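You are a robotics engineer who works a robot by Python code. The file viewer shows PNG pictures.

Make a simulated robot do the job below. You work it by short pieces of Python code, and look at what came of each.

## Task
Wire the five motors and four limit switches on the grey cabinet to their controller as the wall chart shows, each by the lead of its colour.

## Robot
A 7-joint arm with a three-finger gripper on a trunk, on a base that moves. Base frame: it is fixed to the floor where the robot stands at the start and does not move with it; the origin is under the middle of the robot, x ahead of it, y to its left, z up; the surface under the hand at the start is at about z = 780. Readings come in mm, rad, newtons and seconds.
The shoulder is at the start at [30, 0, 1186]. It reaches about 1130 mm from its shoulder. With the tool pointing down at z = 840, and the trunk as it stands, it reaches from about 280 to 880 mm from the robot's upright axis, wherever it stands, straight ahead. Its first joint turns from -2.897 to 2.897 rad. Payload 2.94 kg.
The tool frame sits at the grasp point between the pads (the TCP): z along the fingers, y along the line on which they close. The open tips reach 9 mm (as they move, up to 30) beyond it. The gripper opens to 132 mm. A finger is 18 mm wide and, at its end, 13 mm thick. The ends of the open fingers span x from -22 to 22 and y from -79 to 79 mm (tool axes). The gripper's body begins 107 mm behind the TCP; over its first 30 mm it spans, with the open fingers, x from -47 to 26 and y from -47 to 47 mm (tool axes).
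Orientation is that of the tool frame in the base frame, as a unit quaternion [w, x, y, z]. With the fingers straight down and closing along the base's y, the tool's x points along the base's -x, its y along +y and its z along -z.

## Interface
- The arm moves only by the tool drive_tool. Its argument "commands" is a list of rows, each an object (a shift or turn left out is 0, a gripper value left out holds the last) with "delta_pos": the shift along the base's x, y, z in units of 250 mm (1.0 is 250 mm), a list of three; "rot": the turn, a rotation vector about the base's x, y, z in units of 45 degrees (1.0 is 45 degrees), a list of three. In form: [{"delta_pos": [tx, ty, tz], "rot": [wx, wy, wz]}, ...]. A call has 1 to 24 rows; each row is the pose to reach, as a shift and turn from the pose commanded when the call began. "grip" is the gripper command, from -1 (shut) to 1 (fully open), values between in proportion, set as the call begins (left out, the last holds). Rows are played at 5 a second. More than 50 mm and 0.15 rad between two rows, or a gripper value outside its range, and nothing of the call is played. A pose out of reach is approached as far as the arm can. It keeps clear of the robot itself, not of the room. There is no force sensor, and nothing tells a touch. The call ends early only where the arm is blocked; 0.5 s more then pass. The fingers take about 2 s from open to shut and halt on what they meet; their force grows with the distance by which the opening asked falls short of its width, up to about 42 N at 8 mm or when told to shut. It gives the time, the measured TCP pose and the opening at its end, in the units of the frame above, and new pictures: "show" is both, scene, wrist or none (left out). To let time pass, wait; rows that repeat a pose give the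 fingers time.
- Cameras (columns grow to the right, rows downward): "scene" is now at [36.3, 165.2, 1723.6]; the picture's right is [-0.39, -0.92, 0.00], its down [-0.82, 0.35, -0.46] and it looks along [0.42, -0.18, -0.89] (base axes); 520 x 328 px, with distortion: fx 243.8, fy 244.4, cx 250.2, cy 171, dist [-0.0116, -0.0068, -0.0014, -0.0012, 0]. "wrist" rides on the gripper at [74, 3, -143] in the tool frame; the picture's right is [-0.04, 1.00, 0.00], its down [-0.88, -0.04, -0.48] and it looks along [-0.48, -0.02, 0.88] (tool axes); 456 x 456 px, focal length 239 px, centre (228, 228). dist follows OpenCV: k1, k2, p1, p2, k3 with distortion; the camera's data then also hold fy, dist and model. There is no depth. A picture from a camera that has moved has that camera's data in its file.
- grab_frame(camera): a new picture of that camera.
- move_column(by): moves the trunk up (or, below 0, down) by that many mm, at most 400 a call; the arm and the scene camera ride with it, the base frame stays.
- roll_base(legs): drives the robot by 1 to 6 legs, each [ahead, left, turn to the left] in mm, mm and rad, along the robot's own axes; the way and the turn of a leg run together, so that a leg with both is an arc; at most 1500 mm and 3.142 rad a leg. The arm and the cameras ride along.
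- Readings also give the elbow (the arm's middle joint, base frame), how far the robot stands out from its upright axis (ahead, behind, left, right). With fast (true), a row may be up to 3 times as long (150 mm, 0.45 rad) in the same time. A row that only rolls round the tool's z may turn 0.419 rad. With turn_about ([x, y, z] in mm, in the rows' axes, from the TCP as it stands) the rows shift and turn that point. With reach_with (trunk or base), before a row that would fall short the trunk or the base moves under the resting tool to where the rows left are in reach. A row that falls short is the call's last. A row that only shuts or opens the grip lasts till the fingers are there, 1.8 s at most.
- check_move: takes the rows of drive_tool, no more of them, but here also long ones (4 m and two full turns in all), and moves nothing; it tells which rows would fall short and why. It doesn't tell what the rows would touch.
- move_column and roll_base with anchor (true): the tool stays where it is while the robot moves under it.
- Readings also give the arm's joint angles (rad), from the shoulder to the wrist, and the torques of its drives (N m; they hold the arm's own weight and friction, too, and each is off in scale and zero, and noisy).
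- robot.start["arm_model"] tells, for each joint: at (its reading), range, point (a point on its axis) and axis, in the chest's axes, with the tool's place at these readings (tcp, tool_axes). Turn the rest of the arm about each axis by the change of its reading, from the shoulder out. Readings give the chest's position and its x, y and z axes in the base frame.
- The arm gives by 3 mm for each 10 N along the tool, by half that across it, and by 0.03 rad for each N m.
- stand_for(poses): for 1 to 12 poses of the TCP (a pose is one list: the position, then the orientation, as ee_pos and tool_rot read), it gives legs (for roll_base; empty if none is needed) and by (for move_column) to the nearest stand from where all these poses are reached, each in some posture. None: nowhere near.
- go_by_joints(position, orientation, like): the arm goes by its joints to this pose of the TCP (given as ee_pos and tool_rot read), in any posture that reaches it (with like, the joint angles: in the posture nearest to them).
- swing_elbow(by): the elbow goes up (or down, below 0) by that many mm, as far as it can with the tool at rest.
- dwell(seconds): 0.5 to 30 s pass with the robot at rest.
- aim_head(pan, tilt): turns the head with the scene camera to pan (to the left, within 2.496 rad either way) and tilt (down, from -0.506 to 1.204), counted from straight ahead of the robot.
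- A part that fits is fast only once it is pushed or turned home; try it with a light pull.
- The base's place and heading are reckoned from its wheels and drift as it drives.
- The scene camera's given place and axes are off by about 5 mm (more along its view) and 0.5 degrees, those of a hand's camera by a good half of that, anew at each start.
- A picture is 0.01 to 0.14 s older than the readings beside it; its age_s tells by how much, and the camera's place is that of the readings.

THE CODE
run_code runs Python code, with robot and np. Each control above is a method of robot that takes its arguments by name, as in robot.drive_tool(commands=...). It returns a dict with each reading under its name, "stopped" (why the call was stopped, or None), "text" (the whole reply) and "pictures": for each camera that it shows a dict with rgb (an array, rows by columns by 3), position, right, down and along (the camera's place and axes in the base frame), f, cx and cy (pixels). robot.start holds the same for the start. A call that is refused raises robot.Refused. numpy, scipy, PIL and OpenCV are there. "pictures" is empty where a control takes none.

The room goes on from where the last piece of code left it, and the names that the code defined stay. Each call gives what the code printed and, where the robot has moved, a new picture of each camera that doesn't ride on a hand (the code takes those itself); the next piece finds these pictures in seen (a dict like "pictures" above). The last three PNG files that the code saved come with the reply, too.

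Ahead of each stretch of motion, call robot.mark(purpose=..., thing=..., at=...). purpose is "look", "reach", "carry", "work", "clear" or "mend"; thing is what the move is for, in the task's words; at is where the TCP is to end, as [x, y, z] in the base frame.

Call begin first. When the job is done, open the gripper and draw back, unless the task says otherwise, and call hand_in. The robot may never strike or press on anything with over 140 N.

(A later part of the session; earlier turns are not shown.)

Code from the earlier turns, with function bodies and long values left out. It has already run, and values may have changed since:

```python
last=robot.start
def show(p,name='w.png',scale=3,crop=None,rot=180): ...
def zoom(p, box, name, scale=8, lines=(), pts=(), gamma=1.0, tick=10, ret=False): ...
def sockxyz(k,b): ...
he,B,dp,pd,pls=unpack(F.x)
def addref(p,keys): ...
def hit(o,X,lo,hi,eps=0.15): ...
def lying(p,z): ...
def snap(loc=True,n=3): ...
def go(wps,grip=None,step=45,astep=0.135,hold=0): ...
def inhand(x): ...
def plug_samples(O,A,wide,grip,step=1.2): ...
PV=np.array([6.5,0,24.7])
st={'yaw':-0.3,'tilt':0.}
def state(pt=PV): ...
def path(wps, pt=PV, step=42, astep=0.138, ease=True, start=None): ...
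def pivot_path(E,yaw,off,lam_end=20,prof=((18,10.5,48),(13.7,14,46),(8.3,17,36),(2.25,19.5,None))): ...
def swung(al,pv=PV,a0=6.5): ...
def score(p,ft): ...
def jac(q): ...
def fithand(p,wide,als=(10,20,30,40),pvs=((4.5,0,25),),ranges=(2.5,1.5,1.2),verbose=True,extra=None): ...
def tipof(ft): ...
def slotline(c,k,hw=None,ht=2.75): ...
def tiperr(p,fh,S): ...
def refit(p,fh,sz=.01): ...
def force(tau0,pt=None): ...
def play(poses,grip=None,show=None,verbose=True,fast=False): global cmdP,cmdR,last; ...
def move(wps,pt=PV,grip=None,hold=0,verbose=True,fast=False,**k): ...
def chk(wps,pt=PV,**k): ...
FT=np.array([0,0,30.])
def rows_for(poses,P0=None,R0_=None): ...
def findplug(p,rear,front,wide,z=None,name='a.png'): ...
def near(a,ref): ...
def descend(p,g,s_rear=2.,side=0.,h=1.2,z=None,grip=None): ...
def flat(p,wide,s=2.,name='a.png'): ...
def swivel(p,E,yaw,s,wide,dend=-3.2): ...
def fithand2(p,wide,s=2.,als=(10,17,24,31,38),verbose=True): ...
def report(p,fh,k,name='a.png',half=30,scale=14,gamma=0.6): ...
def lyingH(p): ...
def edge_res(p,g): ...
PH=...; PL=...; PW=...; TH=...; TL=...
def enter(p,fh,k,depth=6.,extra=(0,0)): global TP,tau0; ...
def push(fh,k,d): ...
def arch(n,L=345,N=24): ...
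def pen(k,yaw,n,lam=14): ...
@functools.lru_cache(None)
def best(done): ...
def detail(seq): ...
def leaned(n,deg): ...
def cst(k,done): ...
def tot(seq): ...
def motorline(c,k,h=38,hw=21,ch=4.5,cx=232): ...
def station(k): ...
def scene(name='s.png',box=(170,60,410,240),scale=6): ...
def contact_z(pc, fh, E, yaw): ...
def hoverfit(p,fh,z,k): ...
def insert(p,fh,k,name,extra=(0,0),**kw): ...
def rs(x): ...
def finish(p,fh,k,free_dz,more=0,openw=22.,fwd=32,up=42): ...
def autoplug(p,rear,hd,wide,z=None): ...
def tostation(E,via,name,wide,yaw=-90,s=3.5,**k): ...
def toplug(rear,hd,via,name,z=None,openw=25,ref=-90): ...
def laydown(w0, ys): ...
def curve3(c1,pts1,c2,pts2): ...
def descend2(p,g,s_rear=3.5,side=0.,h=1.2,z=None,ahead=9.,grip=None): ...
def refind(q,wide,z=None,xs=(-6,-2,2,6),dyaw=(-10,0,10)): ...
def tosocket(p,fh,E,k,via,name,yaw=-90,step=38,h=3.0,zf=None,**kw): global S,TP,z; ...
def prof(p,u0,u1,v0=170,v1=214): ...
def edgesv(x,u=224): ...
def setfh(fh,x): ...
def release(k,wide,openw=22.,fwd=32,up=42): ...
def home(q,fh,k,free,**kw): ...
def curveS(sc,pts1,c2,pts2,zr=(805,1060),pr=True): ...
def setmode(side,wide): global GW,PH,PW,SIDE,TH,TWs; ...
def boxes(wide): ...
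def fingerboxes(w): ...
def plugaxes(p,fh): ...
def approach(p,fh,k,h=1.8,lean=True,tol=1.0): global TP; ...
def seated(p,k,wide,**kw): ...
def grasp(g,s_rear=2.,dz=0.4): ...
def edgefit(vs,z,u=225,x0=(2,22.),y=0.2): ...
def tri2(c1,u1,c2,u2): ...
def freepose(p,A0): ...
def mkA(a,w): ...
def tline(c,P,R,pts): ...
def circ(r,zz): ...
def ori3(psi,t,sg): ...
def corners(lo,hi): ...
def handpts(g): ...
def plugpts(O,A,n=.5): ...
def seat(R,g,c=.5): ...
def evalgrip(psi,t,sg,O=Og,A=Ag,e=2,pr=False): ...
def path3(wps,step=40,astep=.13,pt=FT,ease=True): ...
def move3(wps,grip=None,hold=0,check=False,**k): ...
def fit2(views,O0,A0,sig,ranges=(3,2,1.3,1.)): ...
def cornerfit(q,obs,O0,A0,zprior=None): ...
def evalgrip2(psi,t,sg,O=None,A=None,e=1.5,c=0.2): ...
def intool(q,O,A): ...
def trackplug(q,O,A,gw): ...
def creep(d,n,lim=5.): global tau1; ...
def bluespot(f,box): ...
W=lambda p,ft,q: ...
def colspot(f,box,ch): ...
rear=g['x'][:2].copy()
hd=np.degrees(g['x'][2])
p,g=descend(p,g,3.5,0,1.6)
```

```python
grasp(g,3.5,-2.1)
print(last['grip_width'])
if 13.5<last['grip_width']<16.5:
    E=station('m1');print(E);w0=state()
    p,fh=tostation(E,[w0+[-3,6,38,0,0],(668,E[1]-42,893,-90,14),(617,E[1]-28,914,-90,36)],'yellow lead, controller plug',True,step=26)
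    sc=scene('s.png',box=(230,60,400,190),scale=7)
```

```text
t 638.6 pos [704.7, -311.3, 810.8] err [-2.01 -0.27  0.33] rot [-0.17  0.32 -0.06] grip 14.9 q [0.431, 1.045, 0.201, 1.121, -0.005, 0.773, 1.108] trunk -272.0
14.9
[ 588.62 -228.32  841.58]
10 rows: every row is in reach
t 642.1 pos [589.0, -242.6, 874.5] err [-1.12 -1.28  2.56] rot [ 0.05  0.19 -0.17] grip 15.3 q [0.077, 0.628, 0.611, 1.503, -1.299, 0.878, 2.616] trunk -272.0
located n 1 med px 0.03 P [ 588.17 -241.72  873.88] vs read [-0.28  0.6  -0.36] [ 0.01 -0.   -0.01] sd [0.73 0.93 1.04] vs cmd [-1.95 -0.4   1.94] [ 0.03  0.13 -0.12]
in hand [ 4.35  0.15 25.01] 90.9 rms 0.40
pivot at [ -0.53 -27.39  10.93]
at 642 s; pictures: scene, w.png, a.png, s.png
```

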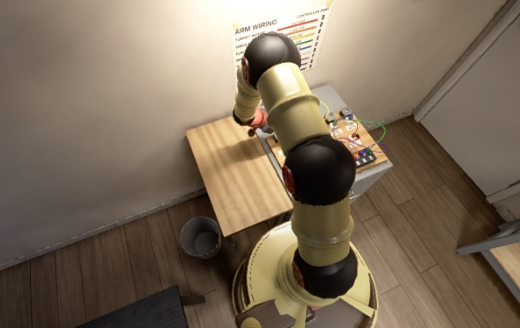

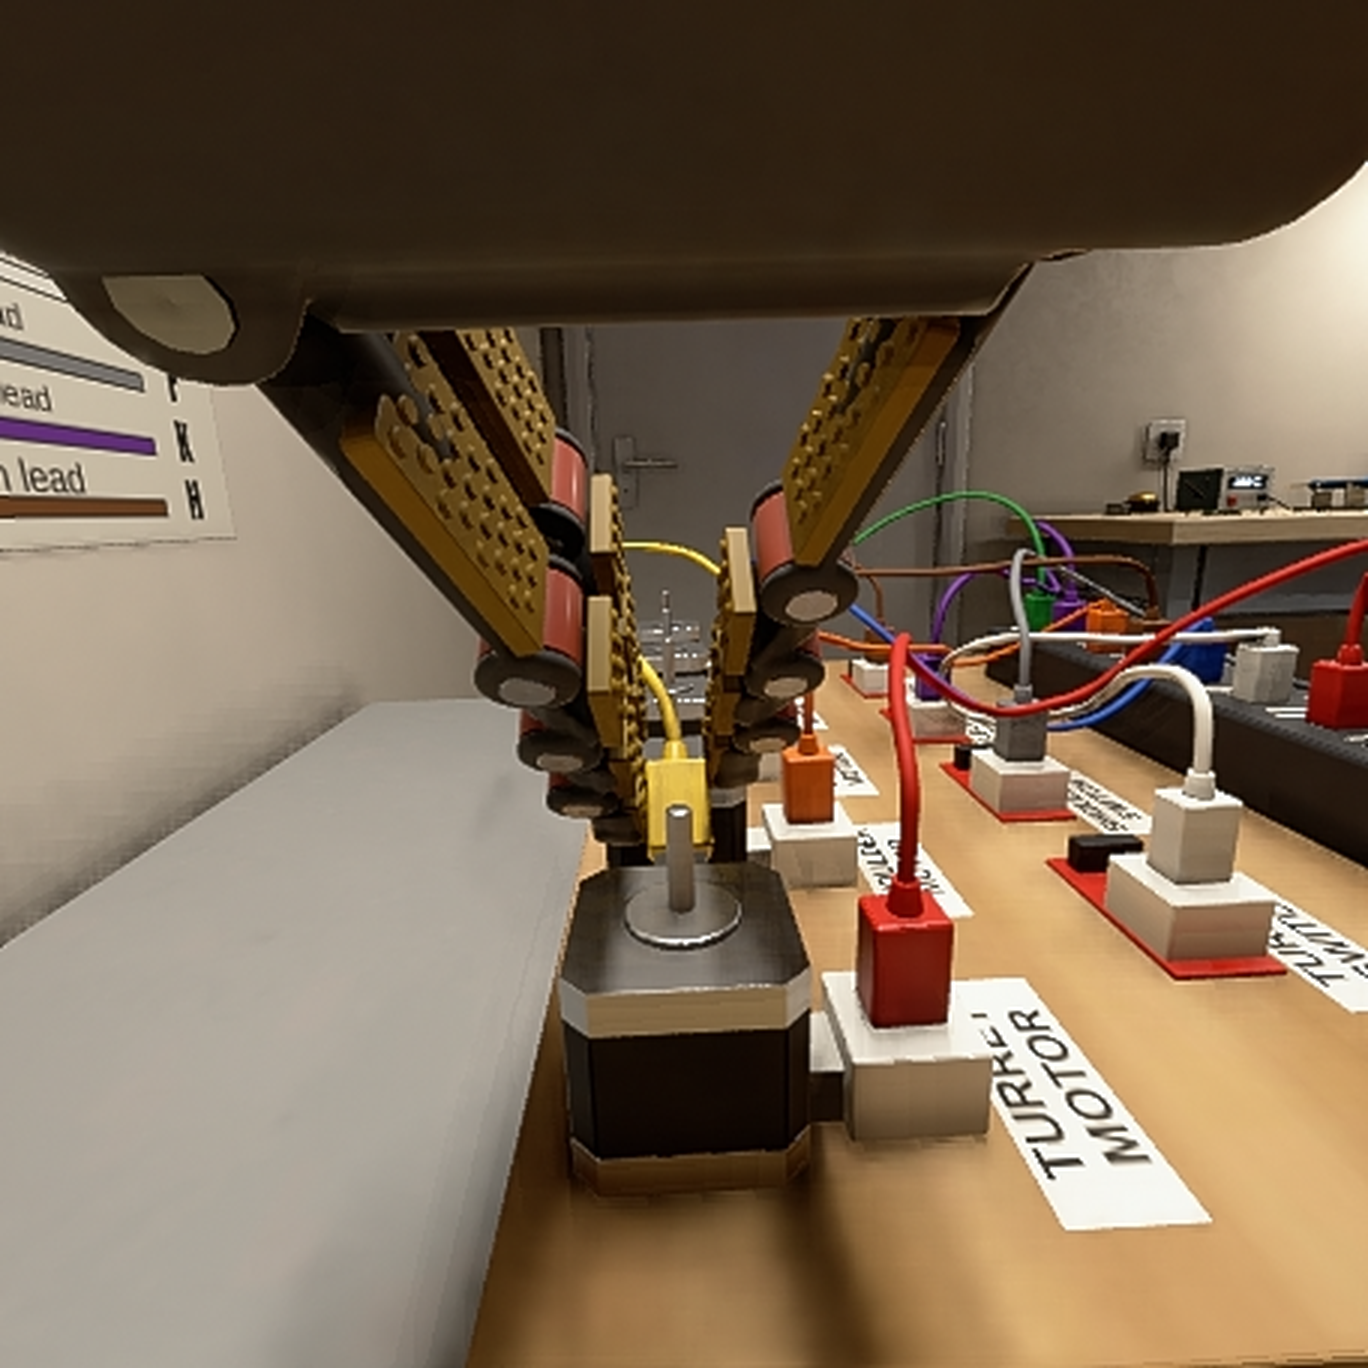

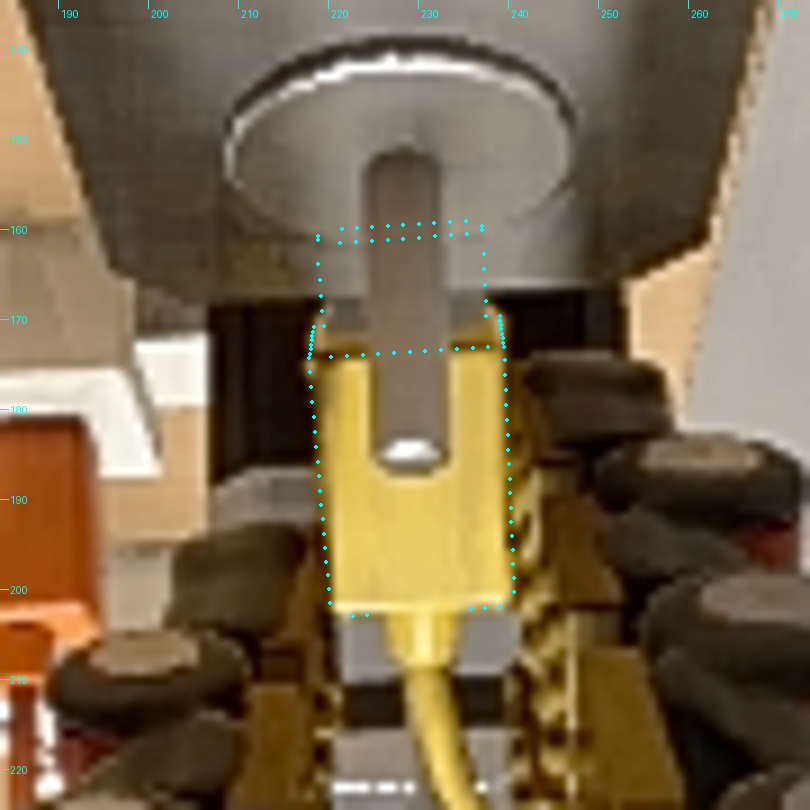

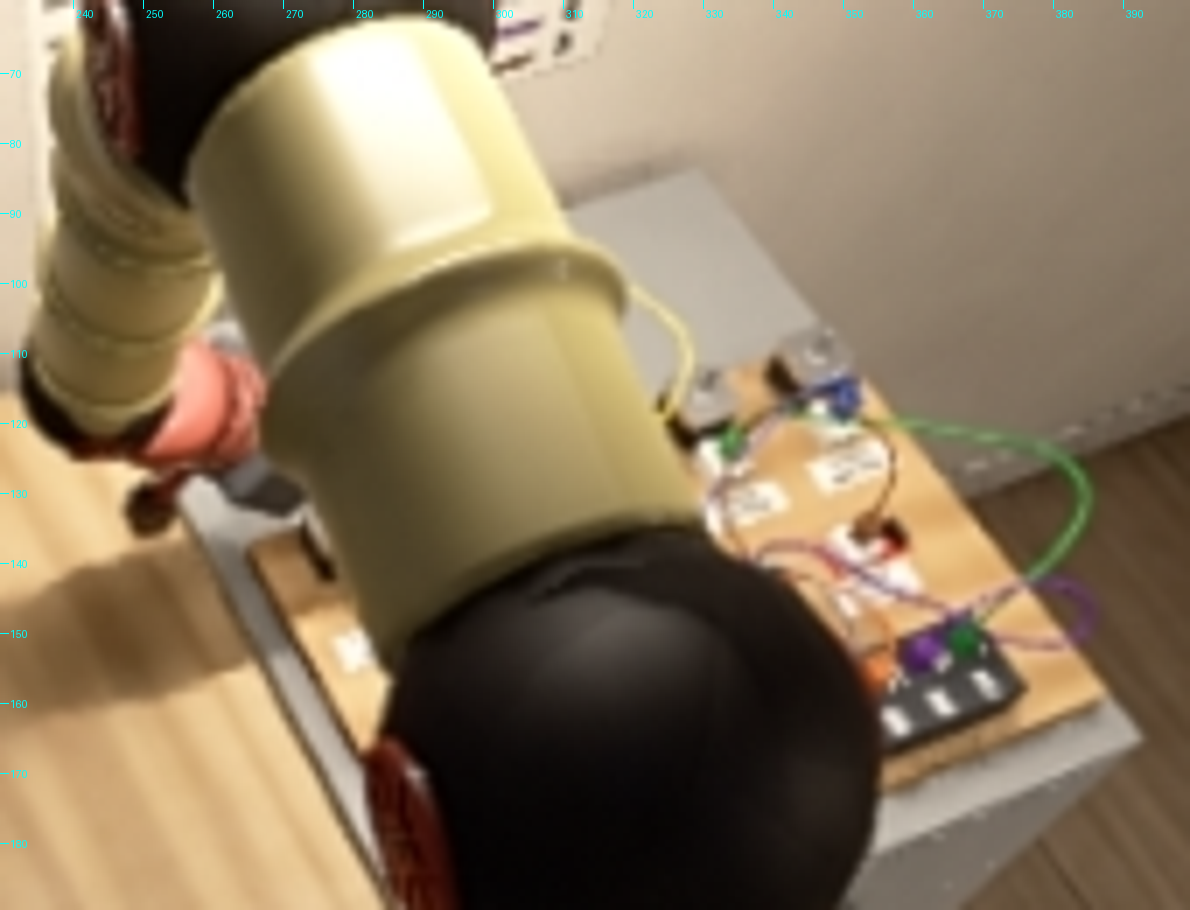

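```python
S=sockxyz('A',B);print(S)
okA=chk([(560,-255,1030,-90,19),(440,-250,1010,-90,19),(360,-250,920,-90,19),(S[0],S[1],S[2]+12,-90,19)])
if okA:
    robot.mark(purpose='work',thing='yellow lead, controller plug (swivel in the fingers)',at=list(E+[0,6,42]))
    p,fh=swivel(p,E,-90,4.1,True,-3.4)
    show(p)
    prof(p,223,225,170,214)
    print(contact_z(p,fh,E,st['yaw']))
```

```text
[ 356.67 -251.85  837.28]
14 rows: every row is in reach
t 644.9 pos [587.6, -224.5, 886.5] err [-1.02 -2.32  0.54] rot [-0.78  0.36 -0.31] grip 15.3 q [0.227, 0.56, 0.443, 1.628, -0.731, 0.548, 1.986] trunk -271.0
located n 4 med px 0.17 P [ 587.35 -224.47  887.71] vs read [-0.29 -0.15  0.2 ] [-0.02  0.   -0.  ] sd [0.48 0.51 0.85] vs cmd [-1.27 -2.29  1.74] [-0.8   0.31 -0.36]
in hand [ 2.5   0.08 22.71] alpha 15.1 rms 0.25 [0.81 0.06 0.5  0.76]
tongue top root/tip (back,up) [(np.float64(1.9), np.float64(2.1)), (np.float64(2.7), np.float64(-5.6))]
170 [175 169 160] | 171 [119 113 104] | 172 [81 74 66] | 173 [91 85 77] | 174 [92 86 78] | 175 [82 76 68] | 176 [75 69 61] | 177 [60 54 46] | 178 [48 42 35] | 179 [45 38 30] | 180 [43 33 23] | 181 [42 28 10] | 182 [147 128 105] | 183 [39 20  2] | 184 [20  5  0] | 185 [28 12  1] | 186 [29 12  0] | 187 [34 15  1] | 188 [40 19  2] | 189 [44 20  1] | 190 [48 24  1] | 191 [53 29  5] | 192 [49 23  0] | 193 [49 24  0] | 194 [49 24  0] | 195 [81 53  2] | 196 [137 106  36] | 197 [207 173  99] | 198 [191 157  83] | 199 [190 156  83] | 200 [193 160  88] | 201 [196 163  93] | 202 [197 165  97] | 203 [198 166  98] | 204 [199 166  97] | 205 [200 167  96] | 206 [203 171  98] | 207 [206 174  99] | 208 [217 185 116] | 209 [121  95  41] | 210 [31 12  0] | 211 [23  9  0] | 212 [24 12  3] | 213 [24 12  3] | 
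20.100721295137728
at 645 s; pictures: scene, a.png, w.png
```

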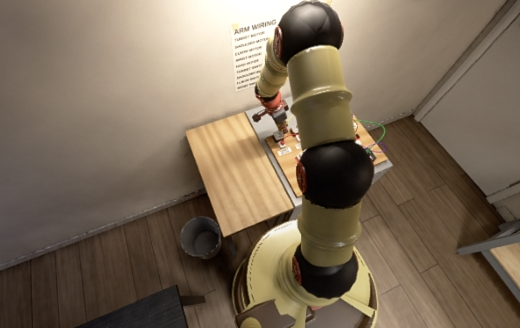

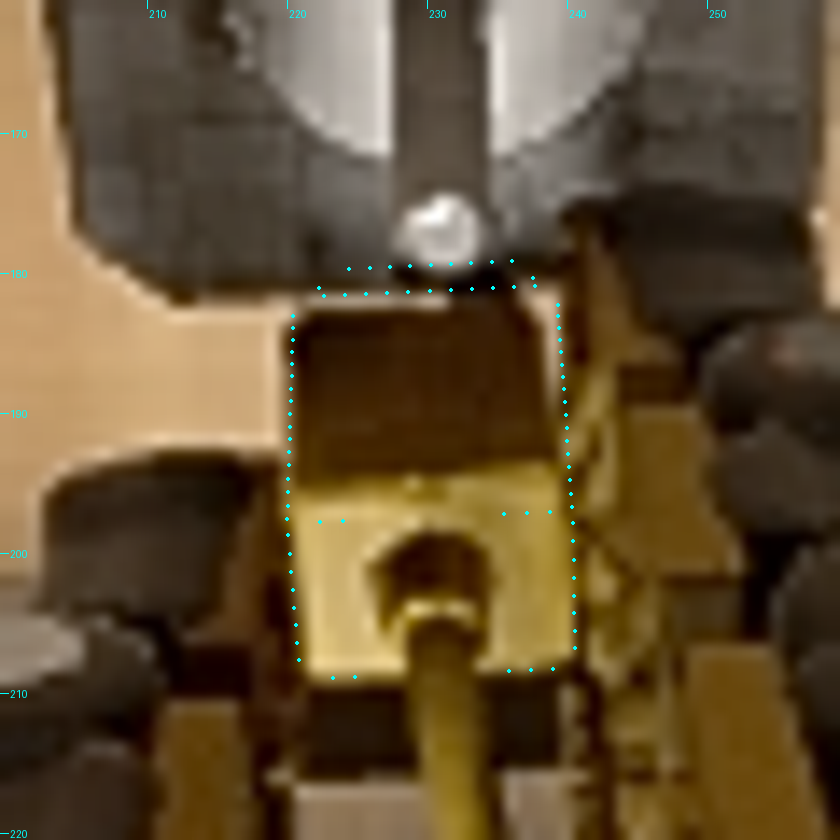

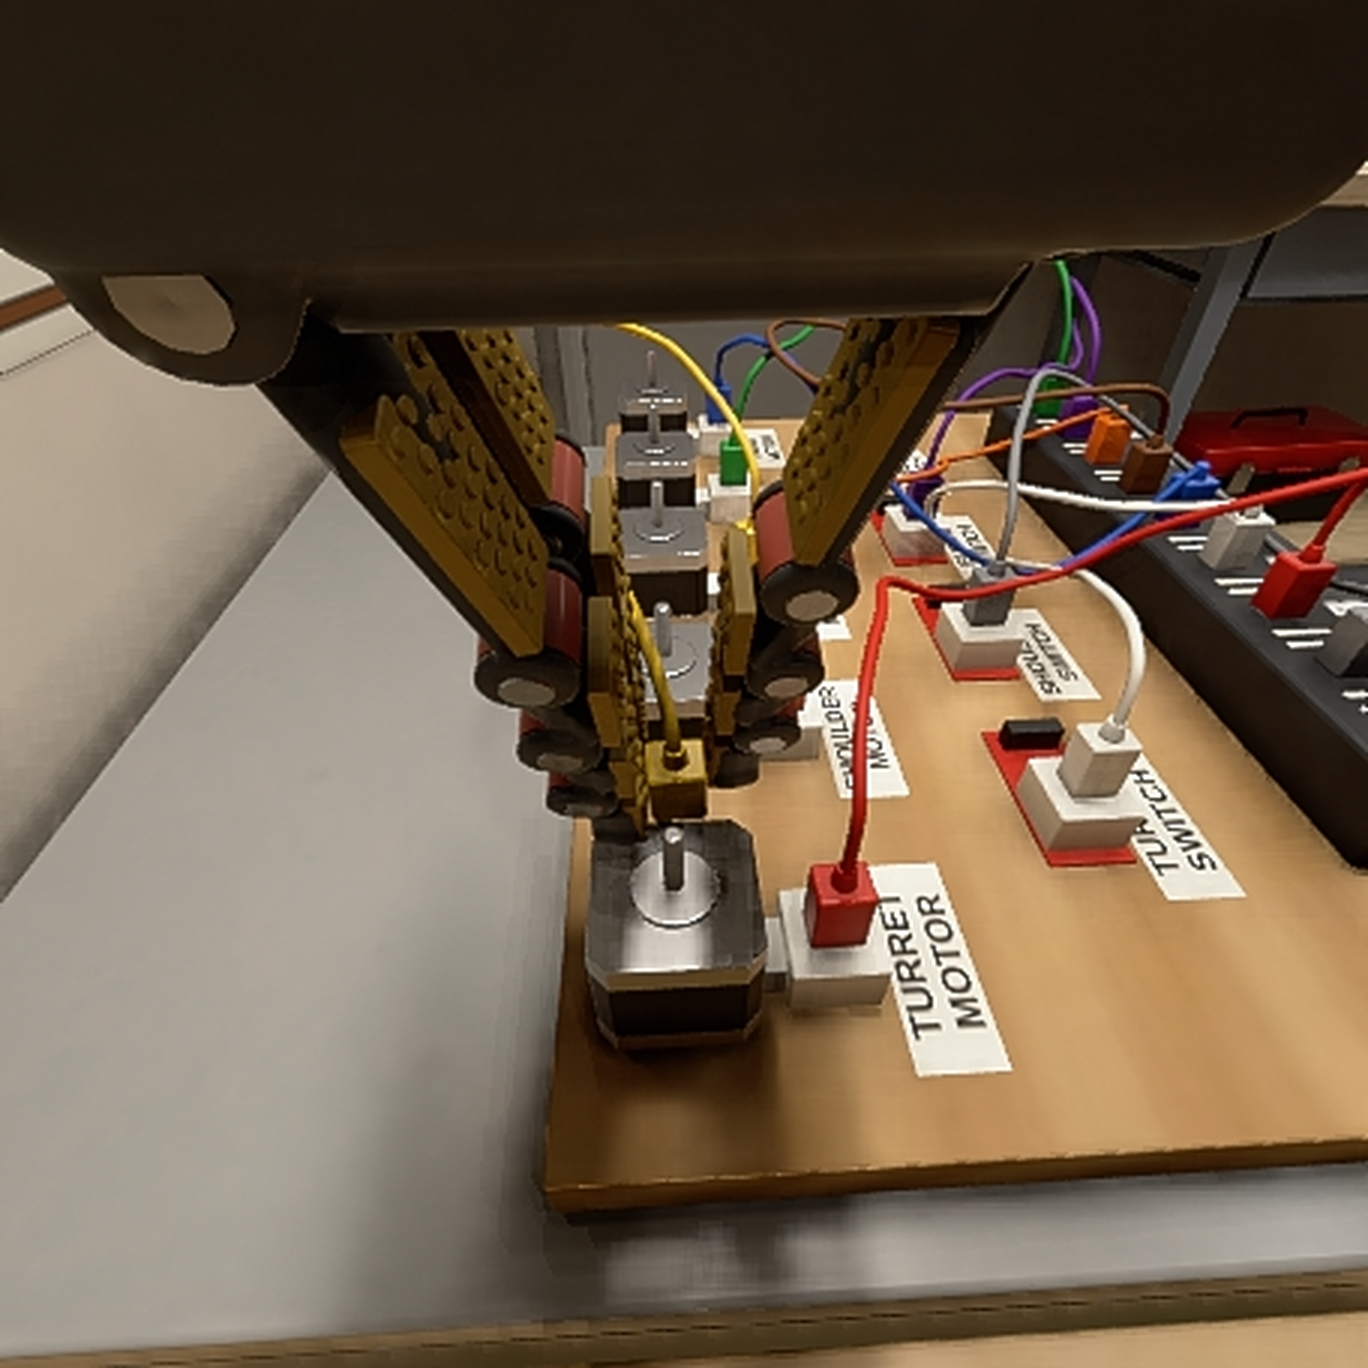

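```python
for zz in (21.,22.,23.):
    x=edgefit([np.nan,182.55,195.9,209.0],zz,u=224)
    f=setfh(fh,[x[0],0.1,zz,np.radians(x[1]),0,0])
    b=np.array([0,-1.,0]);r_=[W(p,f,(a,0,TH/2))-E for a in (PL,PL+TL)];rb=W(p,f,(PL,0,PH/2))-E
    print('  tip',tipof(f),'contact z %.1f'%contact_z(p,f,E,-90),[(round(r@b,1),round(r[2],1)) for r in r_+[rb]],edgesv(f['x'],224))
zoom(p,(212,172,248,214),'b.png',22,gamma=0.55)
```

```text
z 21.0 x,alpha [4.05 8.  ] res [ 0.04  0.1  -0.15]
  tip [ 8.16  0.1  50.22] contact z 16.9 [(np.float64(2.6), np.float64(3.3)), (np.float64(4.3), np.float64(-4.2)), (np.float64(-0.6), np.float64(2.6))] [182.13 182.59 196.   208.85]
z 22.0 x,alpha [3.65 8.21] res [ 0.06  0.15 -0.22]
  tip [ 7.86  0.1  51.2 ] contact z 17.4 [(np.float64(3.2), np.float64(2.5)), (np.float64(4.9), np.float64(-5.0)), (np.float64(-0.0), np.float64(1.8))] [182.12 182.61 196.05 208.78]
z 23.0 x,alpha [3.24 8.43] res [ 0.08  0.19 -0.28]
  tip [ 7.57  0.1  52.19] contact z 17.9 [(np.float64(3.9), np.float64(1.7)), (np.float64(5.5), np.float64(-5.8)), (np.float64(0.6), np.float64(1.0))] [182.1  182.63 196.09 208.72]
at 645 s; pictures: b.png
```

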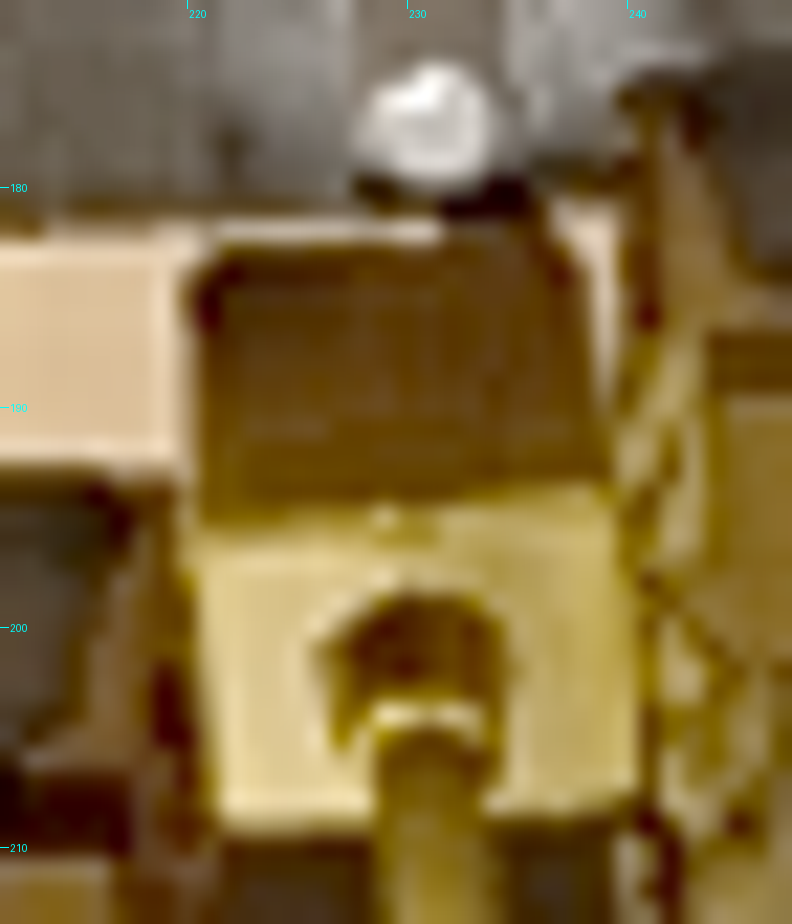

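```python
fh=setfh(fh,[3.45,0.1,22.3,np.radians(9.0),0,0])
p,fh=tosocket(p,fh,E,'A',[(580,-243,935,-90,14),(535,-254,1025,-90,10),(440,-254,1015,-90,8),(370,-250,925,-90,8)],'yellow lead, controller plug',-90,zf=22.3,step=34,h=3.5)
prof(p,223,225,172,214)
```

```text
14 rows: every row is in reach
t 648.9 pos [356.7, -251.4, 893.9] err [-0.87  1.28  1.06] rot [-0.28 -0.01 -0.26] grip 15.3 q [0.581, 0.169, 0.667, 2.026, -0.546, 0.232, 1.522] trunk -271.0
located n 13 med px 0.12 P [ 356.43 -251.54  894.63] vs read [-0.   -0.71  0.32] [-0.03  0.1  -0.03] sd [0.23 0.18 0.3 ] vs cmd [-1.14  1.14  1.78] [-0.25  0.1  -0.31]
[(6.9, 4.0, 2.18), (6.4, 4.2, 2.2), (6.5, 4.2, 2.21), (15.1, 2.3, 1.97), (15.2, 2.3, 1.96)] -> [ 4.16 -0.17 22.3 ] 6.5
A tip err [-0.91  0.31  5.19] axis tilt [-0.91 -1.77] yaw -0.3
172 [39 36 34] | 173 [36 34 31] | 174 [35 32 29] | 175 [33 30 27] | 176 [25 22 21] | 177 [21 18 16] | 178 [17 14 12] | 179 [78 76 73] | 180 [13 11  8] | 181 [5 3 1] | 182 [16  3  0] | 183 [65 41  9] | 184 [92 59 12] | 185 [94 56  3] | 186 [96 57  0] | 187 [101  62   3] | 188 [102  62   1] | 189 [104  63   2] | 190 [103  63   1] | 191 [104  64   4] | 192 [94 56  0] | 193 [94 56  0] | 194 [92 55  0] | 195 [97 64  6] | 196 [78 49  0] | 197 [106  80  19] | 198 [100  75   9] | 199 [100  74   6] | 200 [105  79   9] | 201 [108  81  11] | 202 [113  85  14] | 203 [116  90  15] | 204 [118  90  13] | 205 [120  92  12] | 206 [122  94  12] | 207 [125  96  14] | 208 [127  98  19] | 209 [129 105  42] | 210 [34 19  0] | 211 [13  6  0] | 212 [15 10  4] | 213 [14  9  5] |
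at 649 s; pictures: scene, w.png, a.png
```

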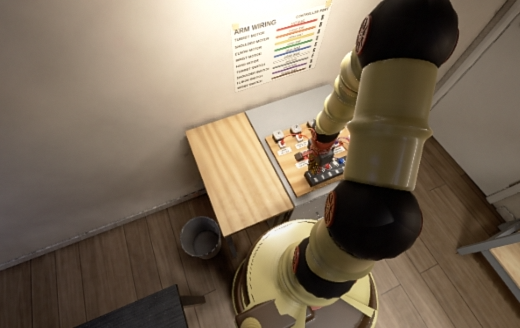

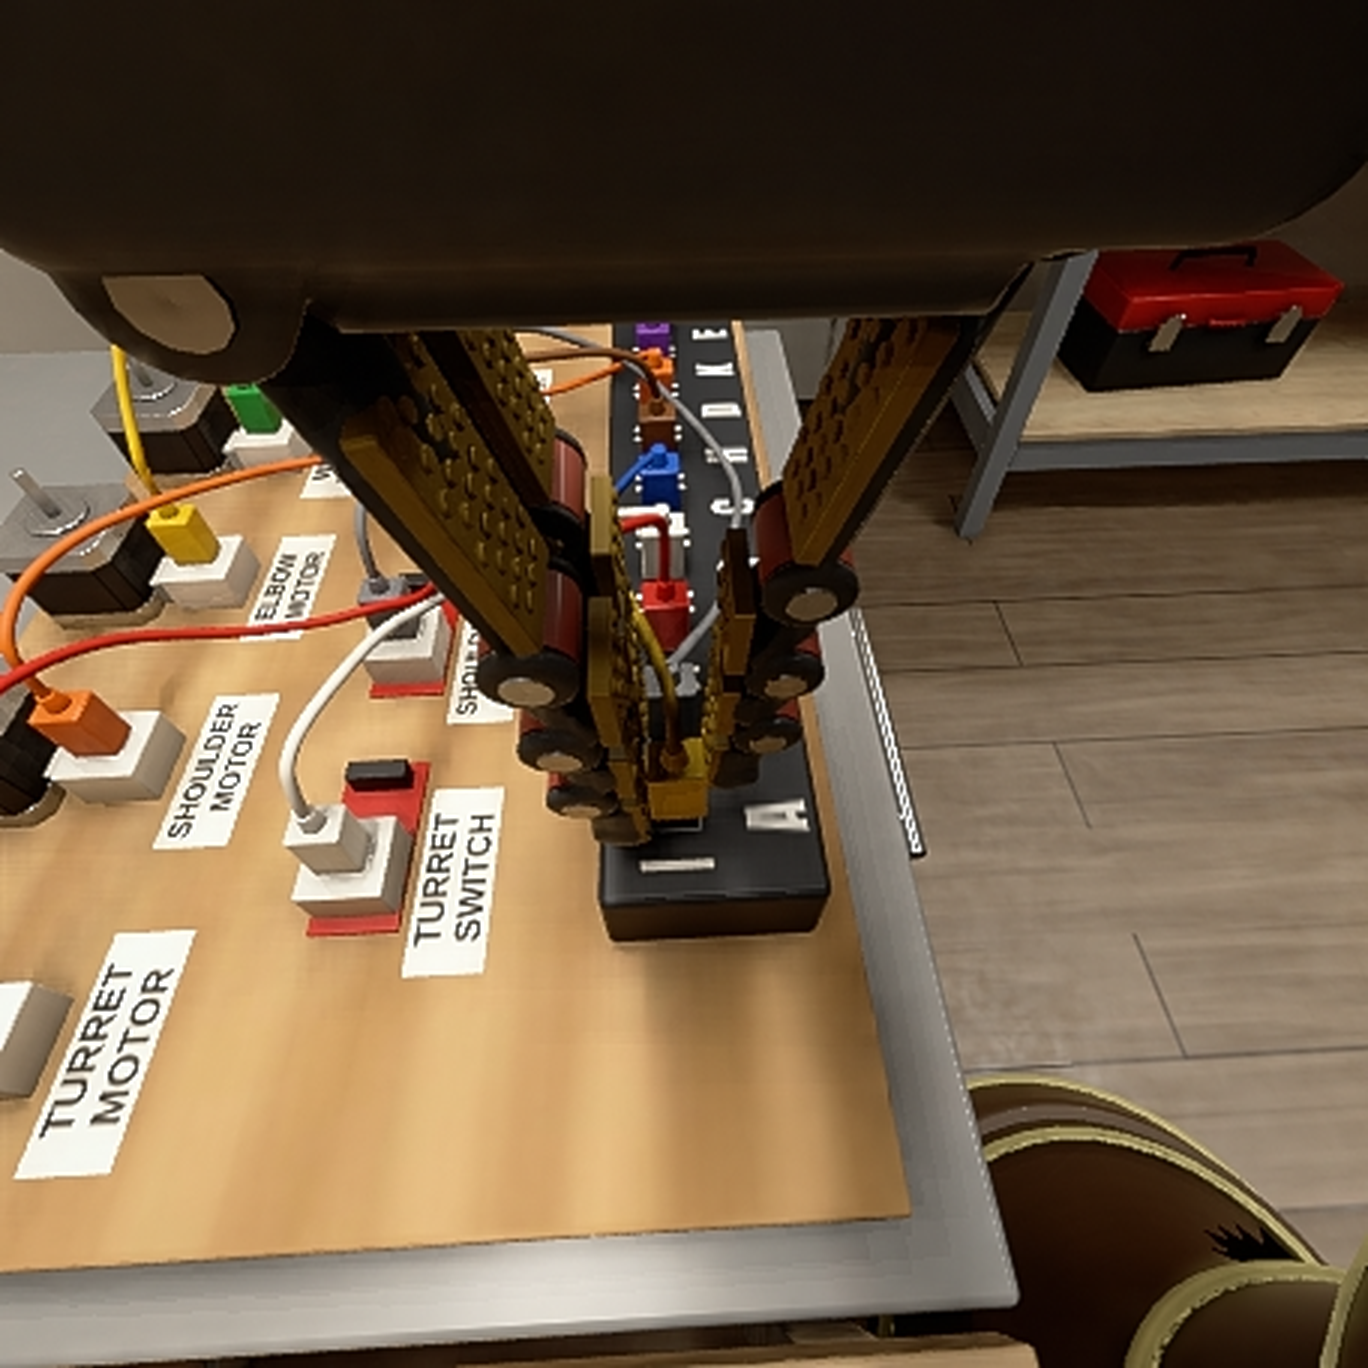

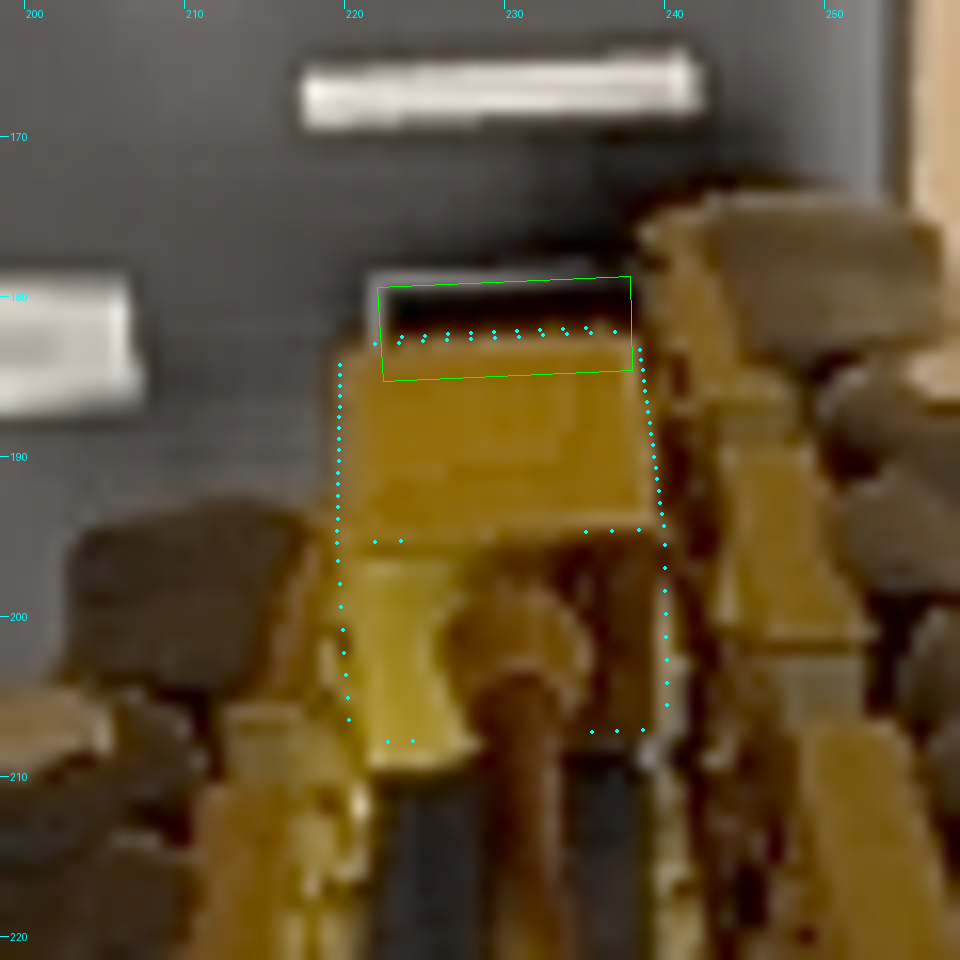

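```python
x=edgefit([np.nan,182.8,196.15,209.35],22.3,u=224)
print(fh['x'])
xx=np.array(fh['x']);xx[0]=x[0];xx[1]=0.05;xx[3]=np.radians(x[1]+.3);xx[0]-=.06
fh=setfh(fh,xx);print(tipof(fh),tiperr(p,fh,S),plugaxes(p,fh)[1])
p=approach(p,fh,'A',h=1.6);report(p,fh,'A',scale=16,gamma=.5);prof(p,223,225,174,214)
```

```text
z 22.3 x,alpha [3.3  8.29] res [ 0.09  0.21 -0.31]
[ 4.16 -0.17 22.3   0.11 -0.    0.01]
[ 7.64 -0.37 51.47] [-0.69  0.49  5.31] [-0.91  0.35]
t 649.5 pos [357.2, -251.8, 891.4] err [-1.06  1.37  2.27] rot [-0.19  0.07 -0.19] grip 15.3 q [0.581, 0.175, 0.674, 2.016, -0.553, 0.229, 1.527] trunk -271.0
located n 12 med px 0.13 P [ 357.33 -252.17  891.03] vs read [ 0.47 -0.85 -0.05] [-0.01  0.09 -0.07] sd [0.23 0.18 0.32] vs cmd [-0.94  1.    1.9 ] [-0.19  0.13 -0.29]
A tip err [ 0.17 -0.08  1.71] axis tilt [-0.94  0.41] yaw -0.2
174 [38 34 32] | 175 [31 29 26] | 176 [28 26 23] | 177 [24 22 20] | 178 [17 14 13] | 179 [17 14 12] | 180 [68 65 61] | 181 [17 10  4] | 182 [24  8  0] | 183 [76 49 18] | 184 [75 42  2] | 185 [81 46  1] | 186 [86 50  2] | 187 [87 51  1] | 188 [90 54  1] | 189 [92 55  1] | 190 [94 56  2] | 191 [96 59  5] | 192 [84 48  0] | 193 [83 49  0] | 194 [85 50  1] | 195 [91 58  7] | 196 [71 43  0] | 197 [107  81  23] | 198 [100  75   9] | 199 [101  75   5] | 200 [105  78   7] | 201 [108  80   9] | 202 [112  84  12] | 203 [114  86  10] | 204 [116  88   9] | 205 [118  90   8] | 206 [120  91   8] | 207 [122  93  10] | 208 [125  97  21] | 209 [117  95  39] | 210 [36 23  0] | 211 [25 19  9] | 212 [23 19 13] | 213 [15 11  7] |
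at 649 s; pictures: scene, a.png
```

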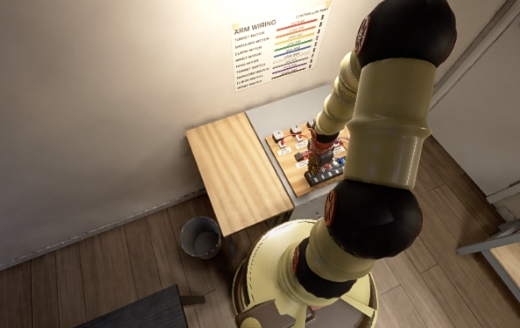

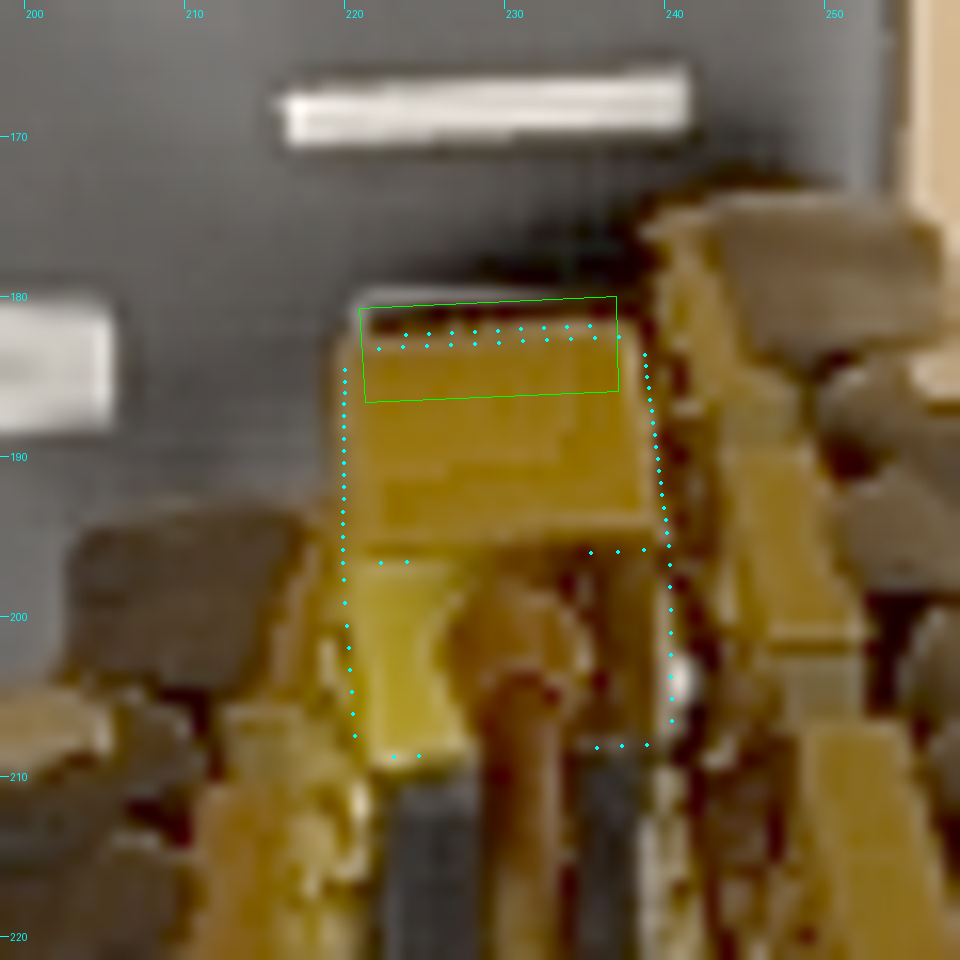

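```python
p,ok=insert(p,fh,'A','yellow lead, controller plug',openw=21,fwd=32,up=62);print(ok)
if ok:
    for k,w_ in (('F',False),('B',True),('G',False),('C',True),('s1',False),('m1',True),('m2',True)):
        try: seated(p,k,w_)
        except Exception as e: print(k,e)
```

```text
located n 11 med px 0.12 P [ 357.55 -252.77  885.32] vs read [ 0.15 -0.26  0.94] [-0.04  0.06 -0.04] sd [0.2  0.18 0.31] vs cmd [-0.54  0.31  4.4 ] [-0.14 -0.03 -0.25]
A tip err [ 0.54 -0.65 -4.  ] axis tilt [-0.77  0.45] yaw -0.2
F [0.58 1.02 7.33]
located n 10 med px 0.09 P [ 357.13 -252.42  881.56] vs read [0.71 0.26 0.71] [-0.06  0.08 -0.02] sd [0.21 0.18 0.31] vs cmd [-0.96  0.67 11.31] [-0.36  0.06 -0.33]
A tip err [ 0.05 -0.48 -7.75] axis tilt [-0.86  0.24] yaw -0.2
F [-2.95  0.37 23.95]
located n 10 med px 0.16 P [ 357.03 -252.72  881.62] vs read [-0.01  0.11 -0.38] [ 0.    0.04 -0.02] sd [0.21 0.19 0.32] vs cmd [-1.06  0.36  0.45] [ 0.09  0.02 -0.25]
A tip err [-0.02 -0.39 -7.69] axis tilt [-0.83  0.68] yaw -0.2
F [ 1.37  2.08 -6.66]
t 655.9 pos [355.2, -211.9, 942.5] err [-2.82  1.18 -0.17] rot [ 0.13  0.09 -0.02] grip 21.2 q [0.497, 0.063, 0.592, 2.128, -0.401, 0.314, 1.454] trunk -271.0
located n 11 med px 0.10 P [ 355.46 -212.87  943.64] vs read [-0.16  0.09  0.18] [ 0.   -0.   -0.14] sd [0.52 0.36 0.56] vs cmd [-2.56  0.21  0.97] [ 0.12  0.06 -0.19]
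A seat offset [-0.01 -0.04  1.89] tilt [ 0.25 -0.17] sd [0.23 0.2  0.62] rms 0.30
True
F seat offset [-0.15 -0.   -0.02] tilt [-0.01 -0.16] sd [0.23 0.2  0.55] rms 0.38
B seat offset [-0.03 -0.01  0.92] tilt [-0.56  0.02] sd [0.24 0.2  0.58] rms 0.32
G seat offset [ 0.14  0.   -0.01] tilt [-0.03  0.69] sd [0.23 0.2  0.46] rms 0.25
C seat offset [ 0.1  -0.   -0.47] tilt [-0.24  1.05] sd [0.24 0.2  0.47] rms 0.32
s1 seat offset [ 0.09  0.04 -0.09] tilt [-0.3  -0.49] sd [0.21 0.18 0.56] rms 0.18
m1 seat offset [0.15 0.23 0.11] tilt [-1.49 -0.3 ] sd [0.26 0.14 0.47] rms 0.30
m2 seat offset [ 0.14  0.07 -0.06] tilt [-1.67 -0.29] sd [0.23 0.18 0.39] rms 0.20
at 656 s; pictures: scene, a.png, b.png, w.png
```

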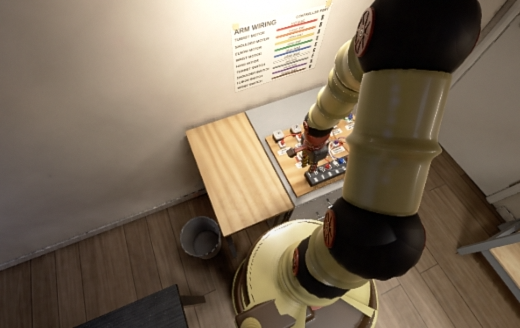

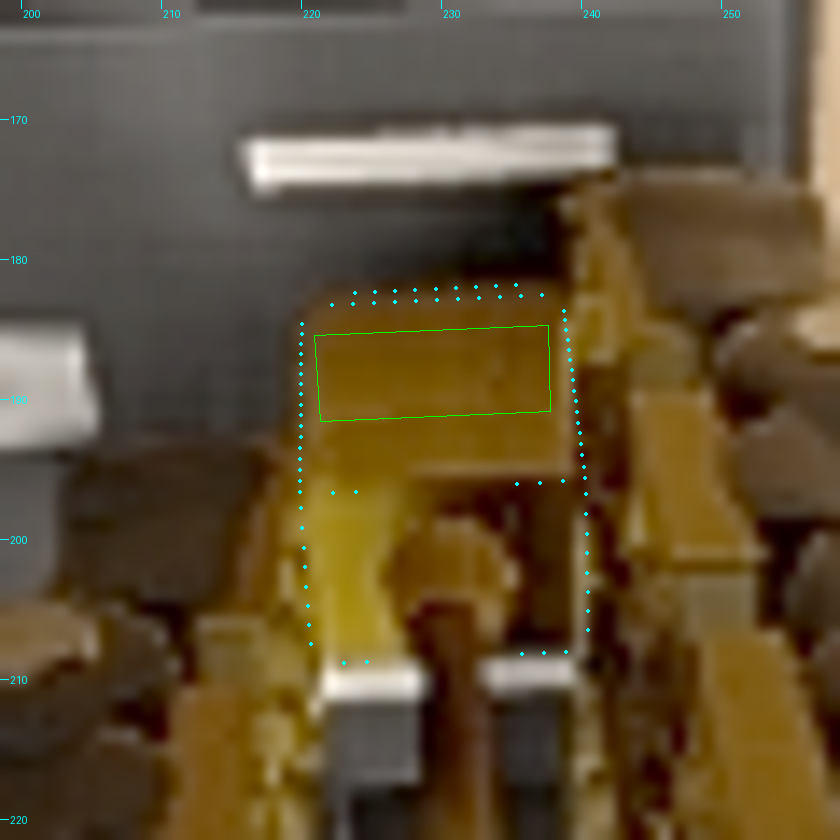

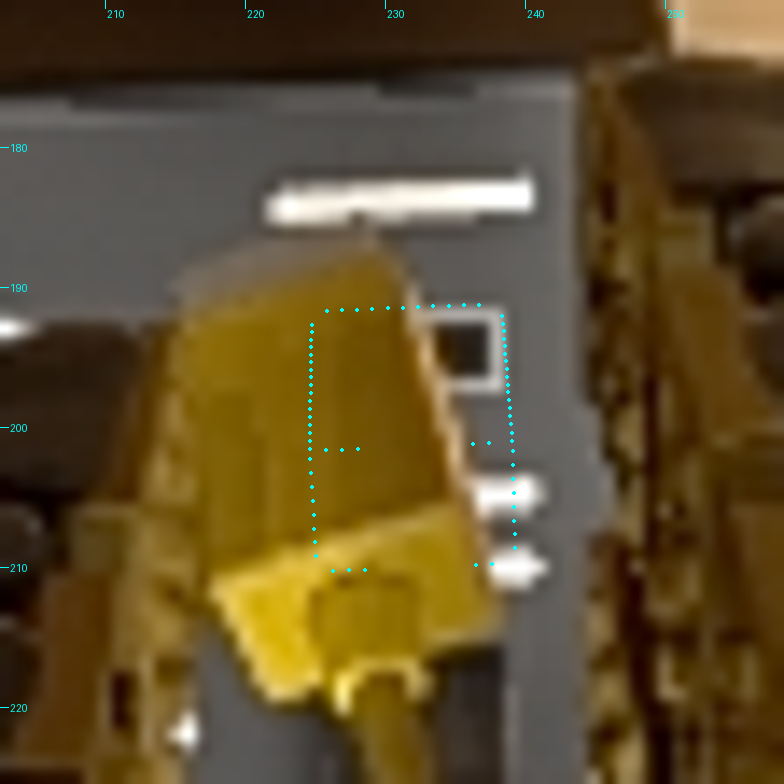

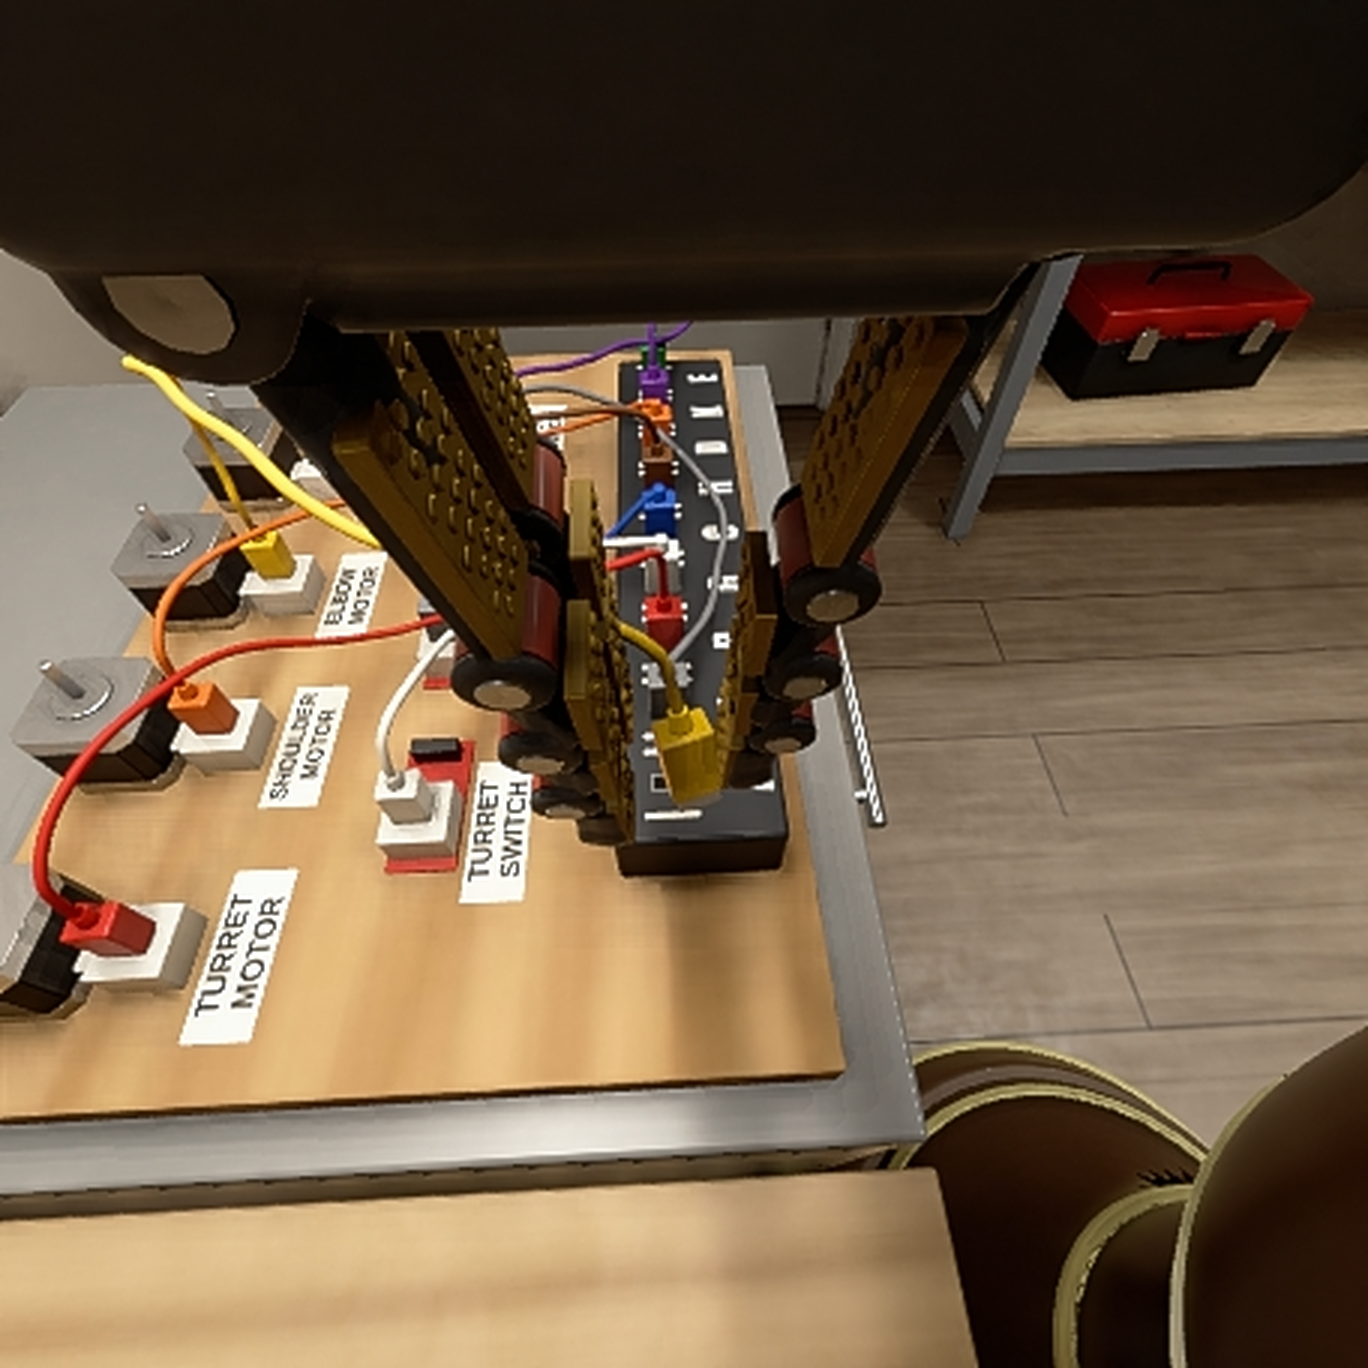

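```python
print(PW,PH,PL,TL,TH,FT,PV)
p=snap()
zoom(p,(195,170,275,260),'b.png',12,gamma=0.6)
zoom(p,(230,200,430,360),'a.png',6,gamma=0.6)
sc=scene('s.png',box=(275,105,355,190),scale=12)
```

```text
14.960926336175175 10.881210782224986 21.836593085052346 7.668502253605432 4.302065544412554 [ 0.  0. 30.] [ 6.5  0.  24.7]
located n 10 med px 0.09 P [ 355.47 -212.87  943.64] vs read [-0.16  0.09  0.19] [ 0.    0.   -0.13] sd [0.53 0.36 0.57] vs cmd [-2.56  0.22  0.98] [ 0.12  0.06 -0.19]
at 656 s; pictures: b.png, a.png, s.png
```

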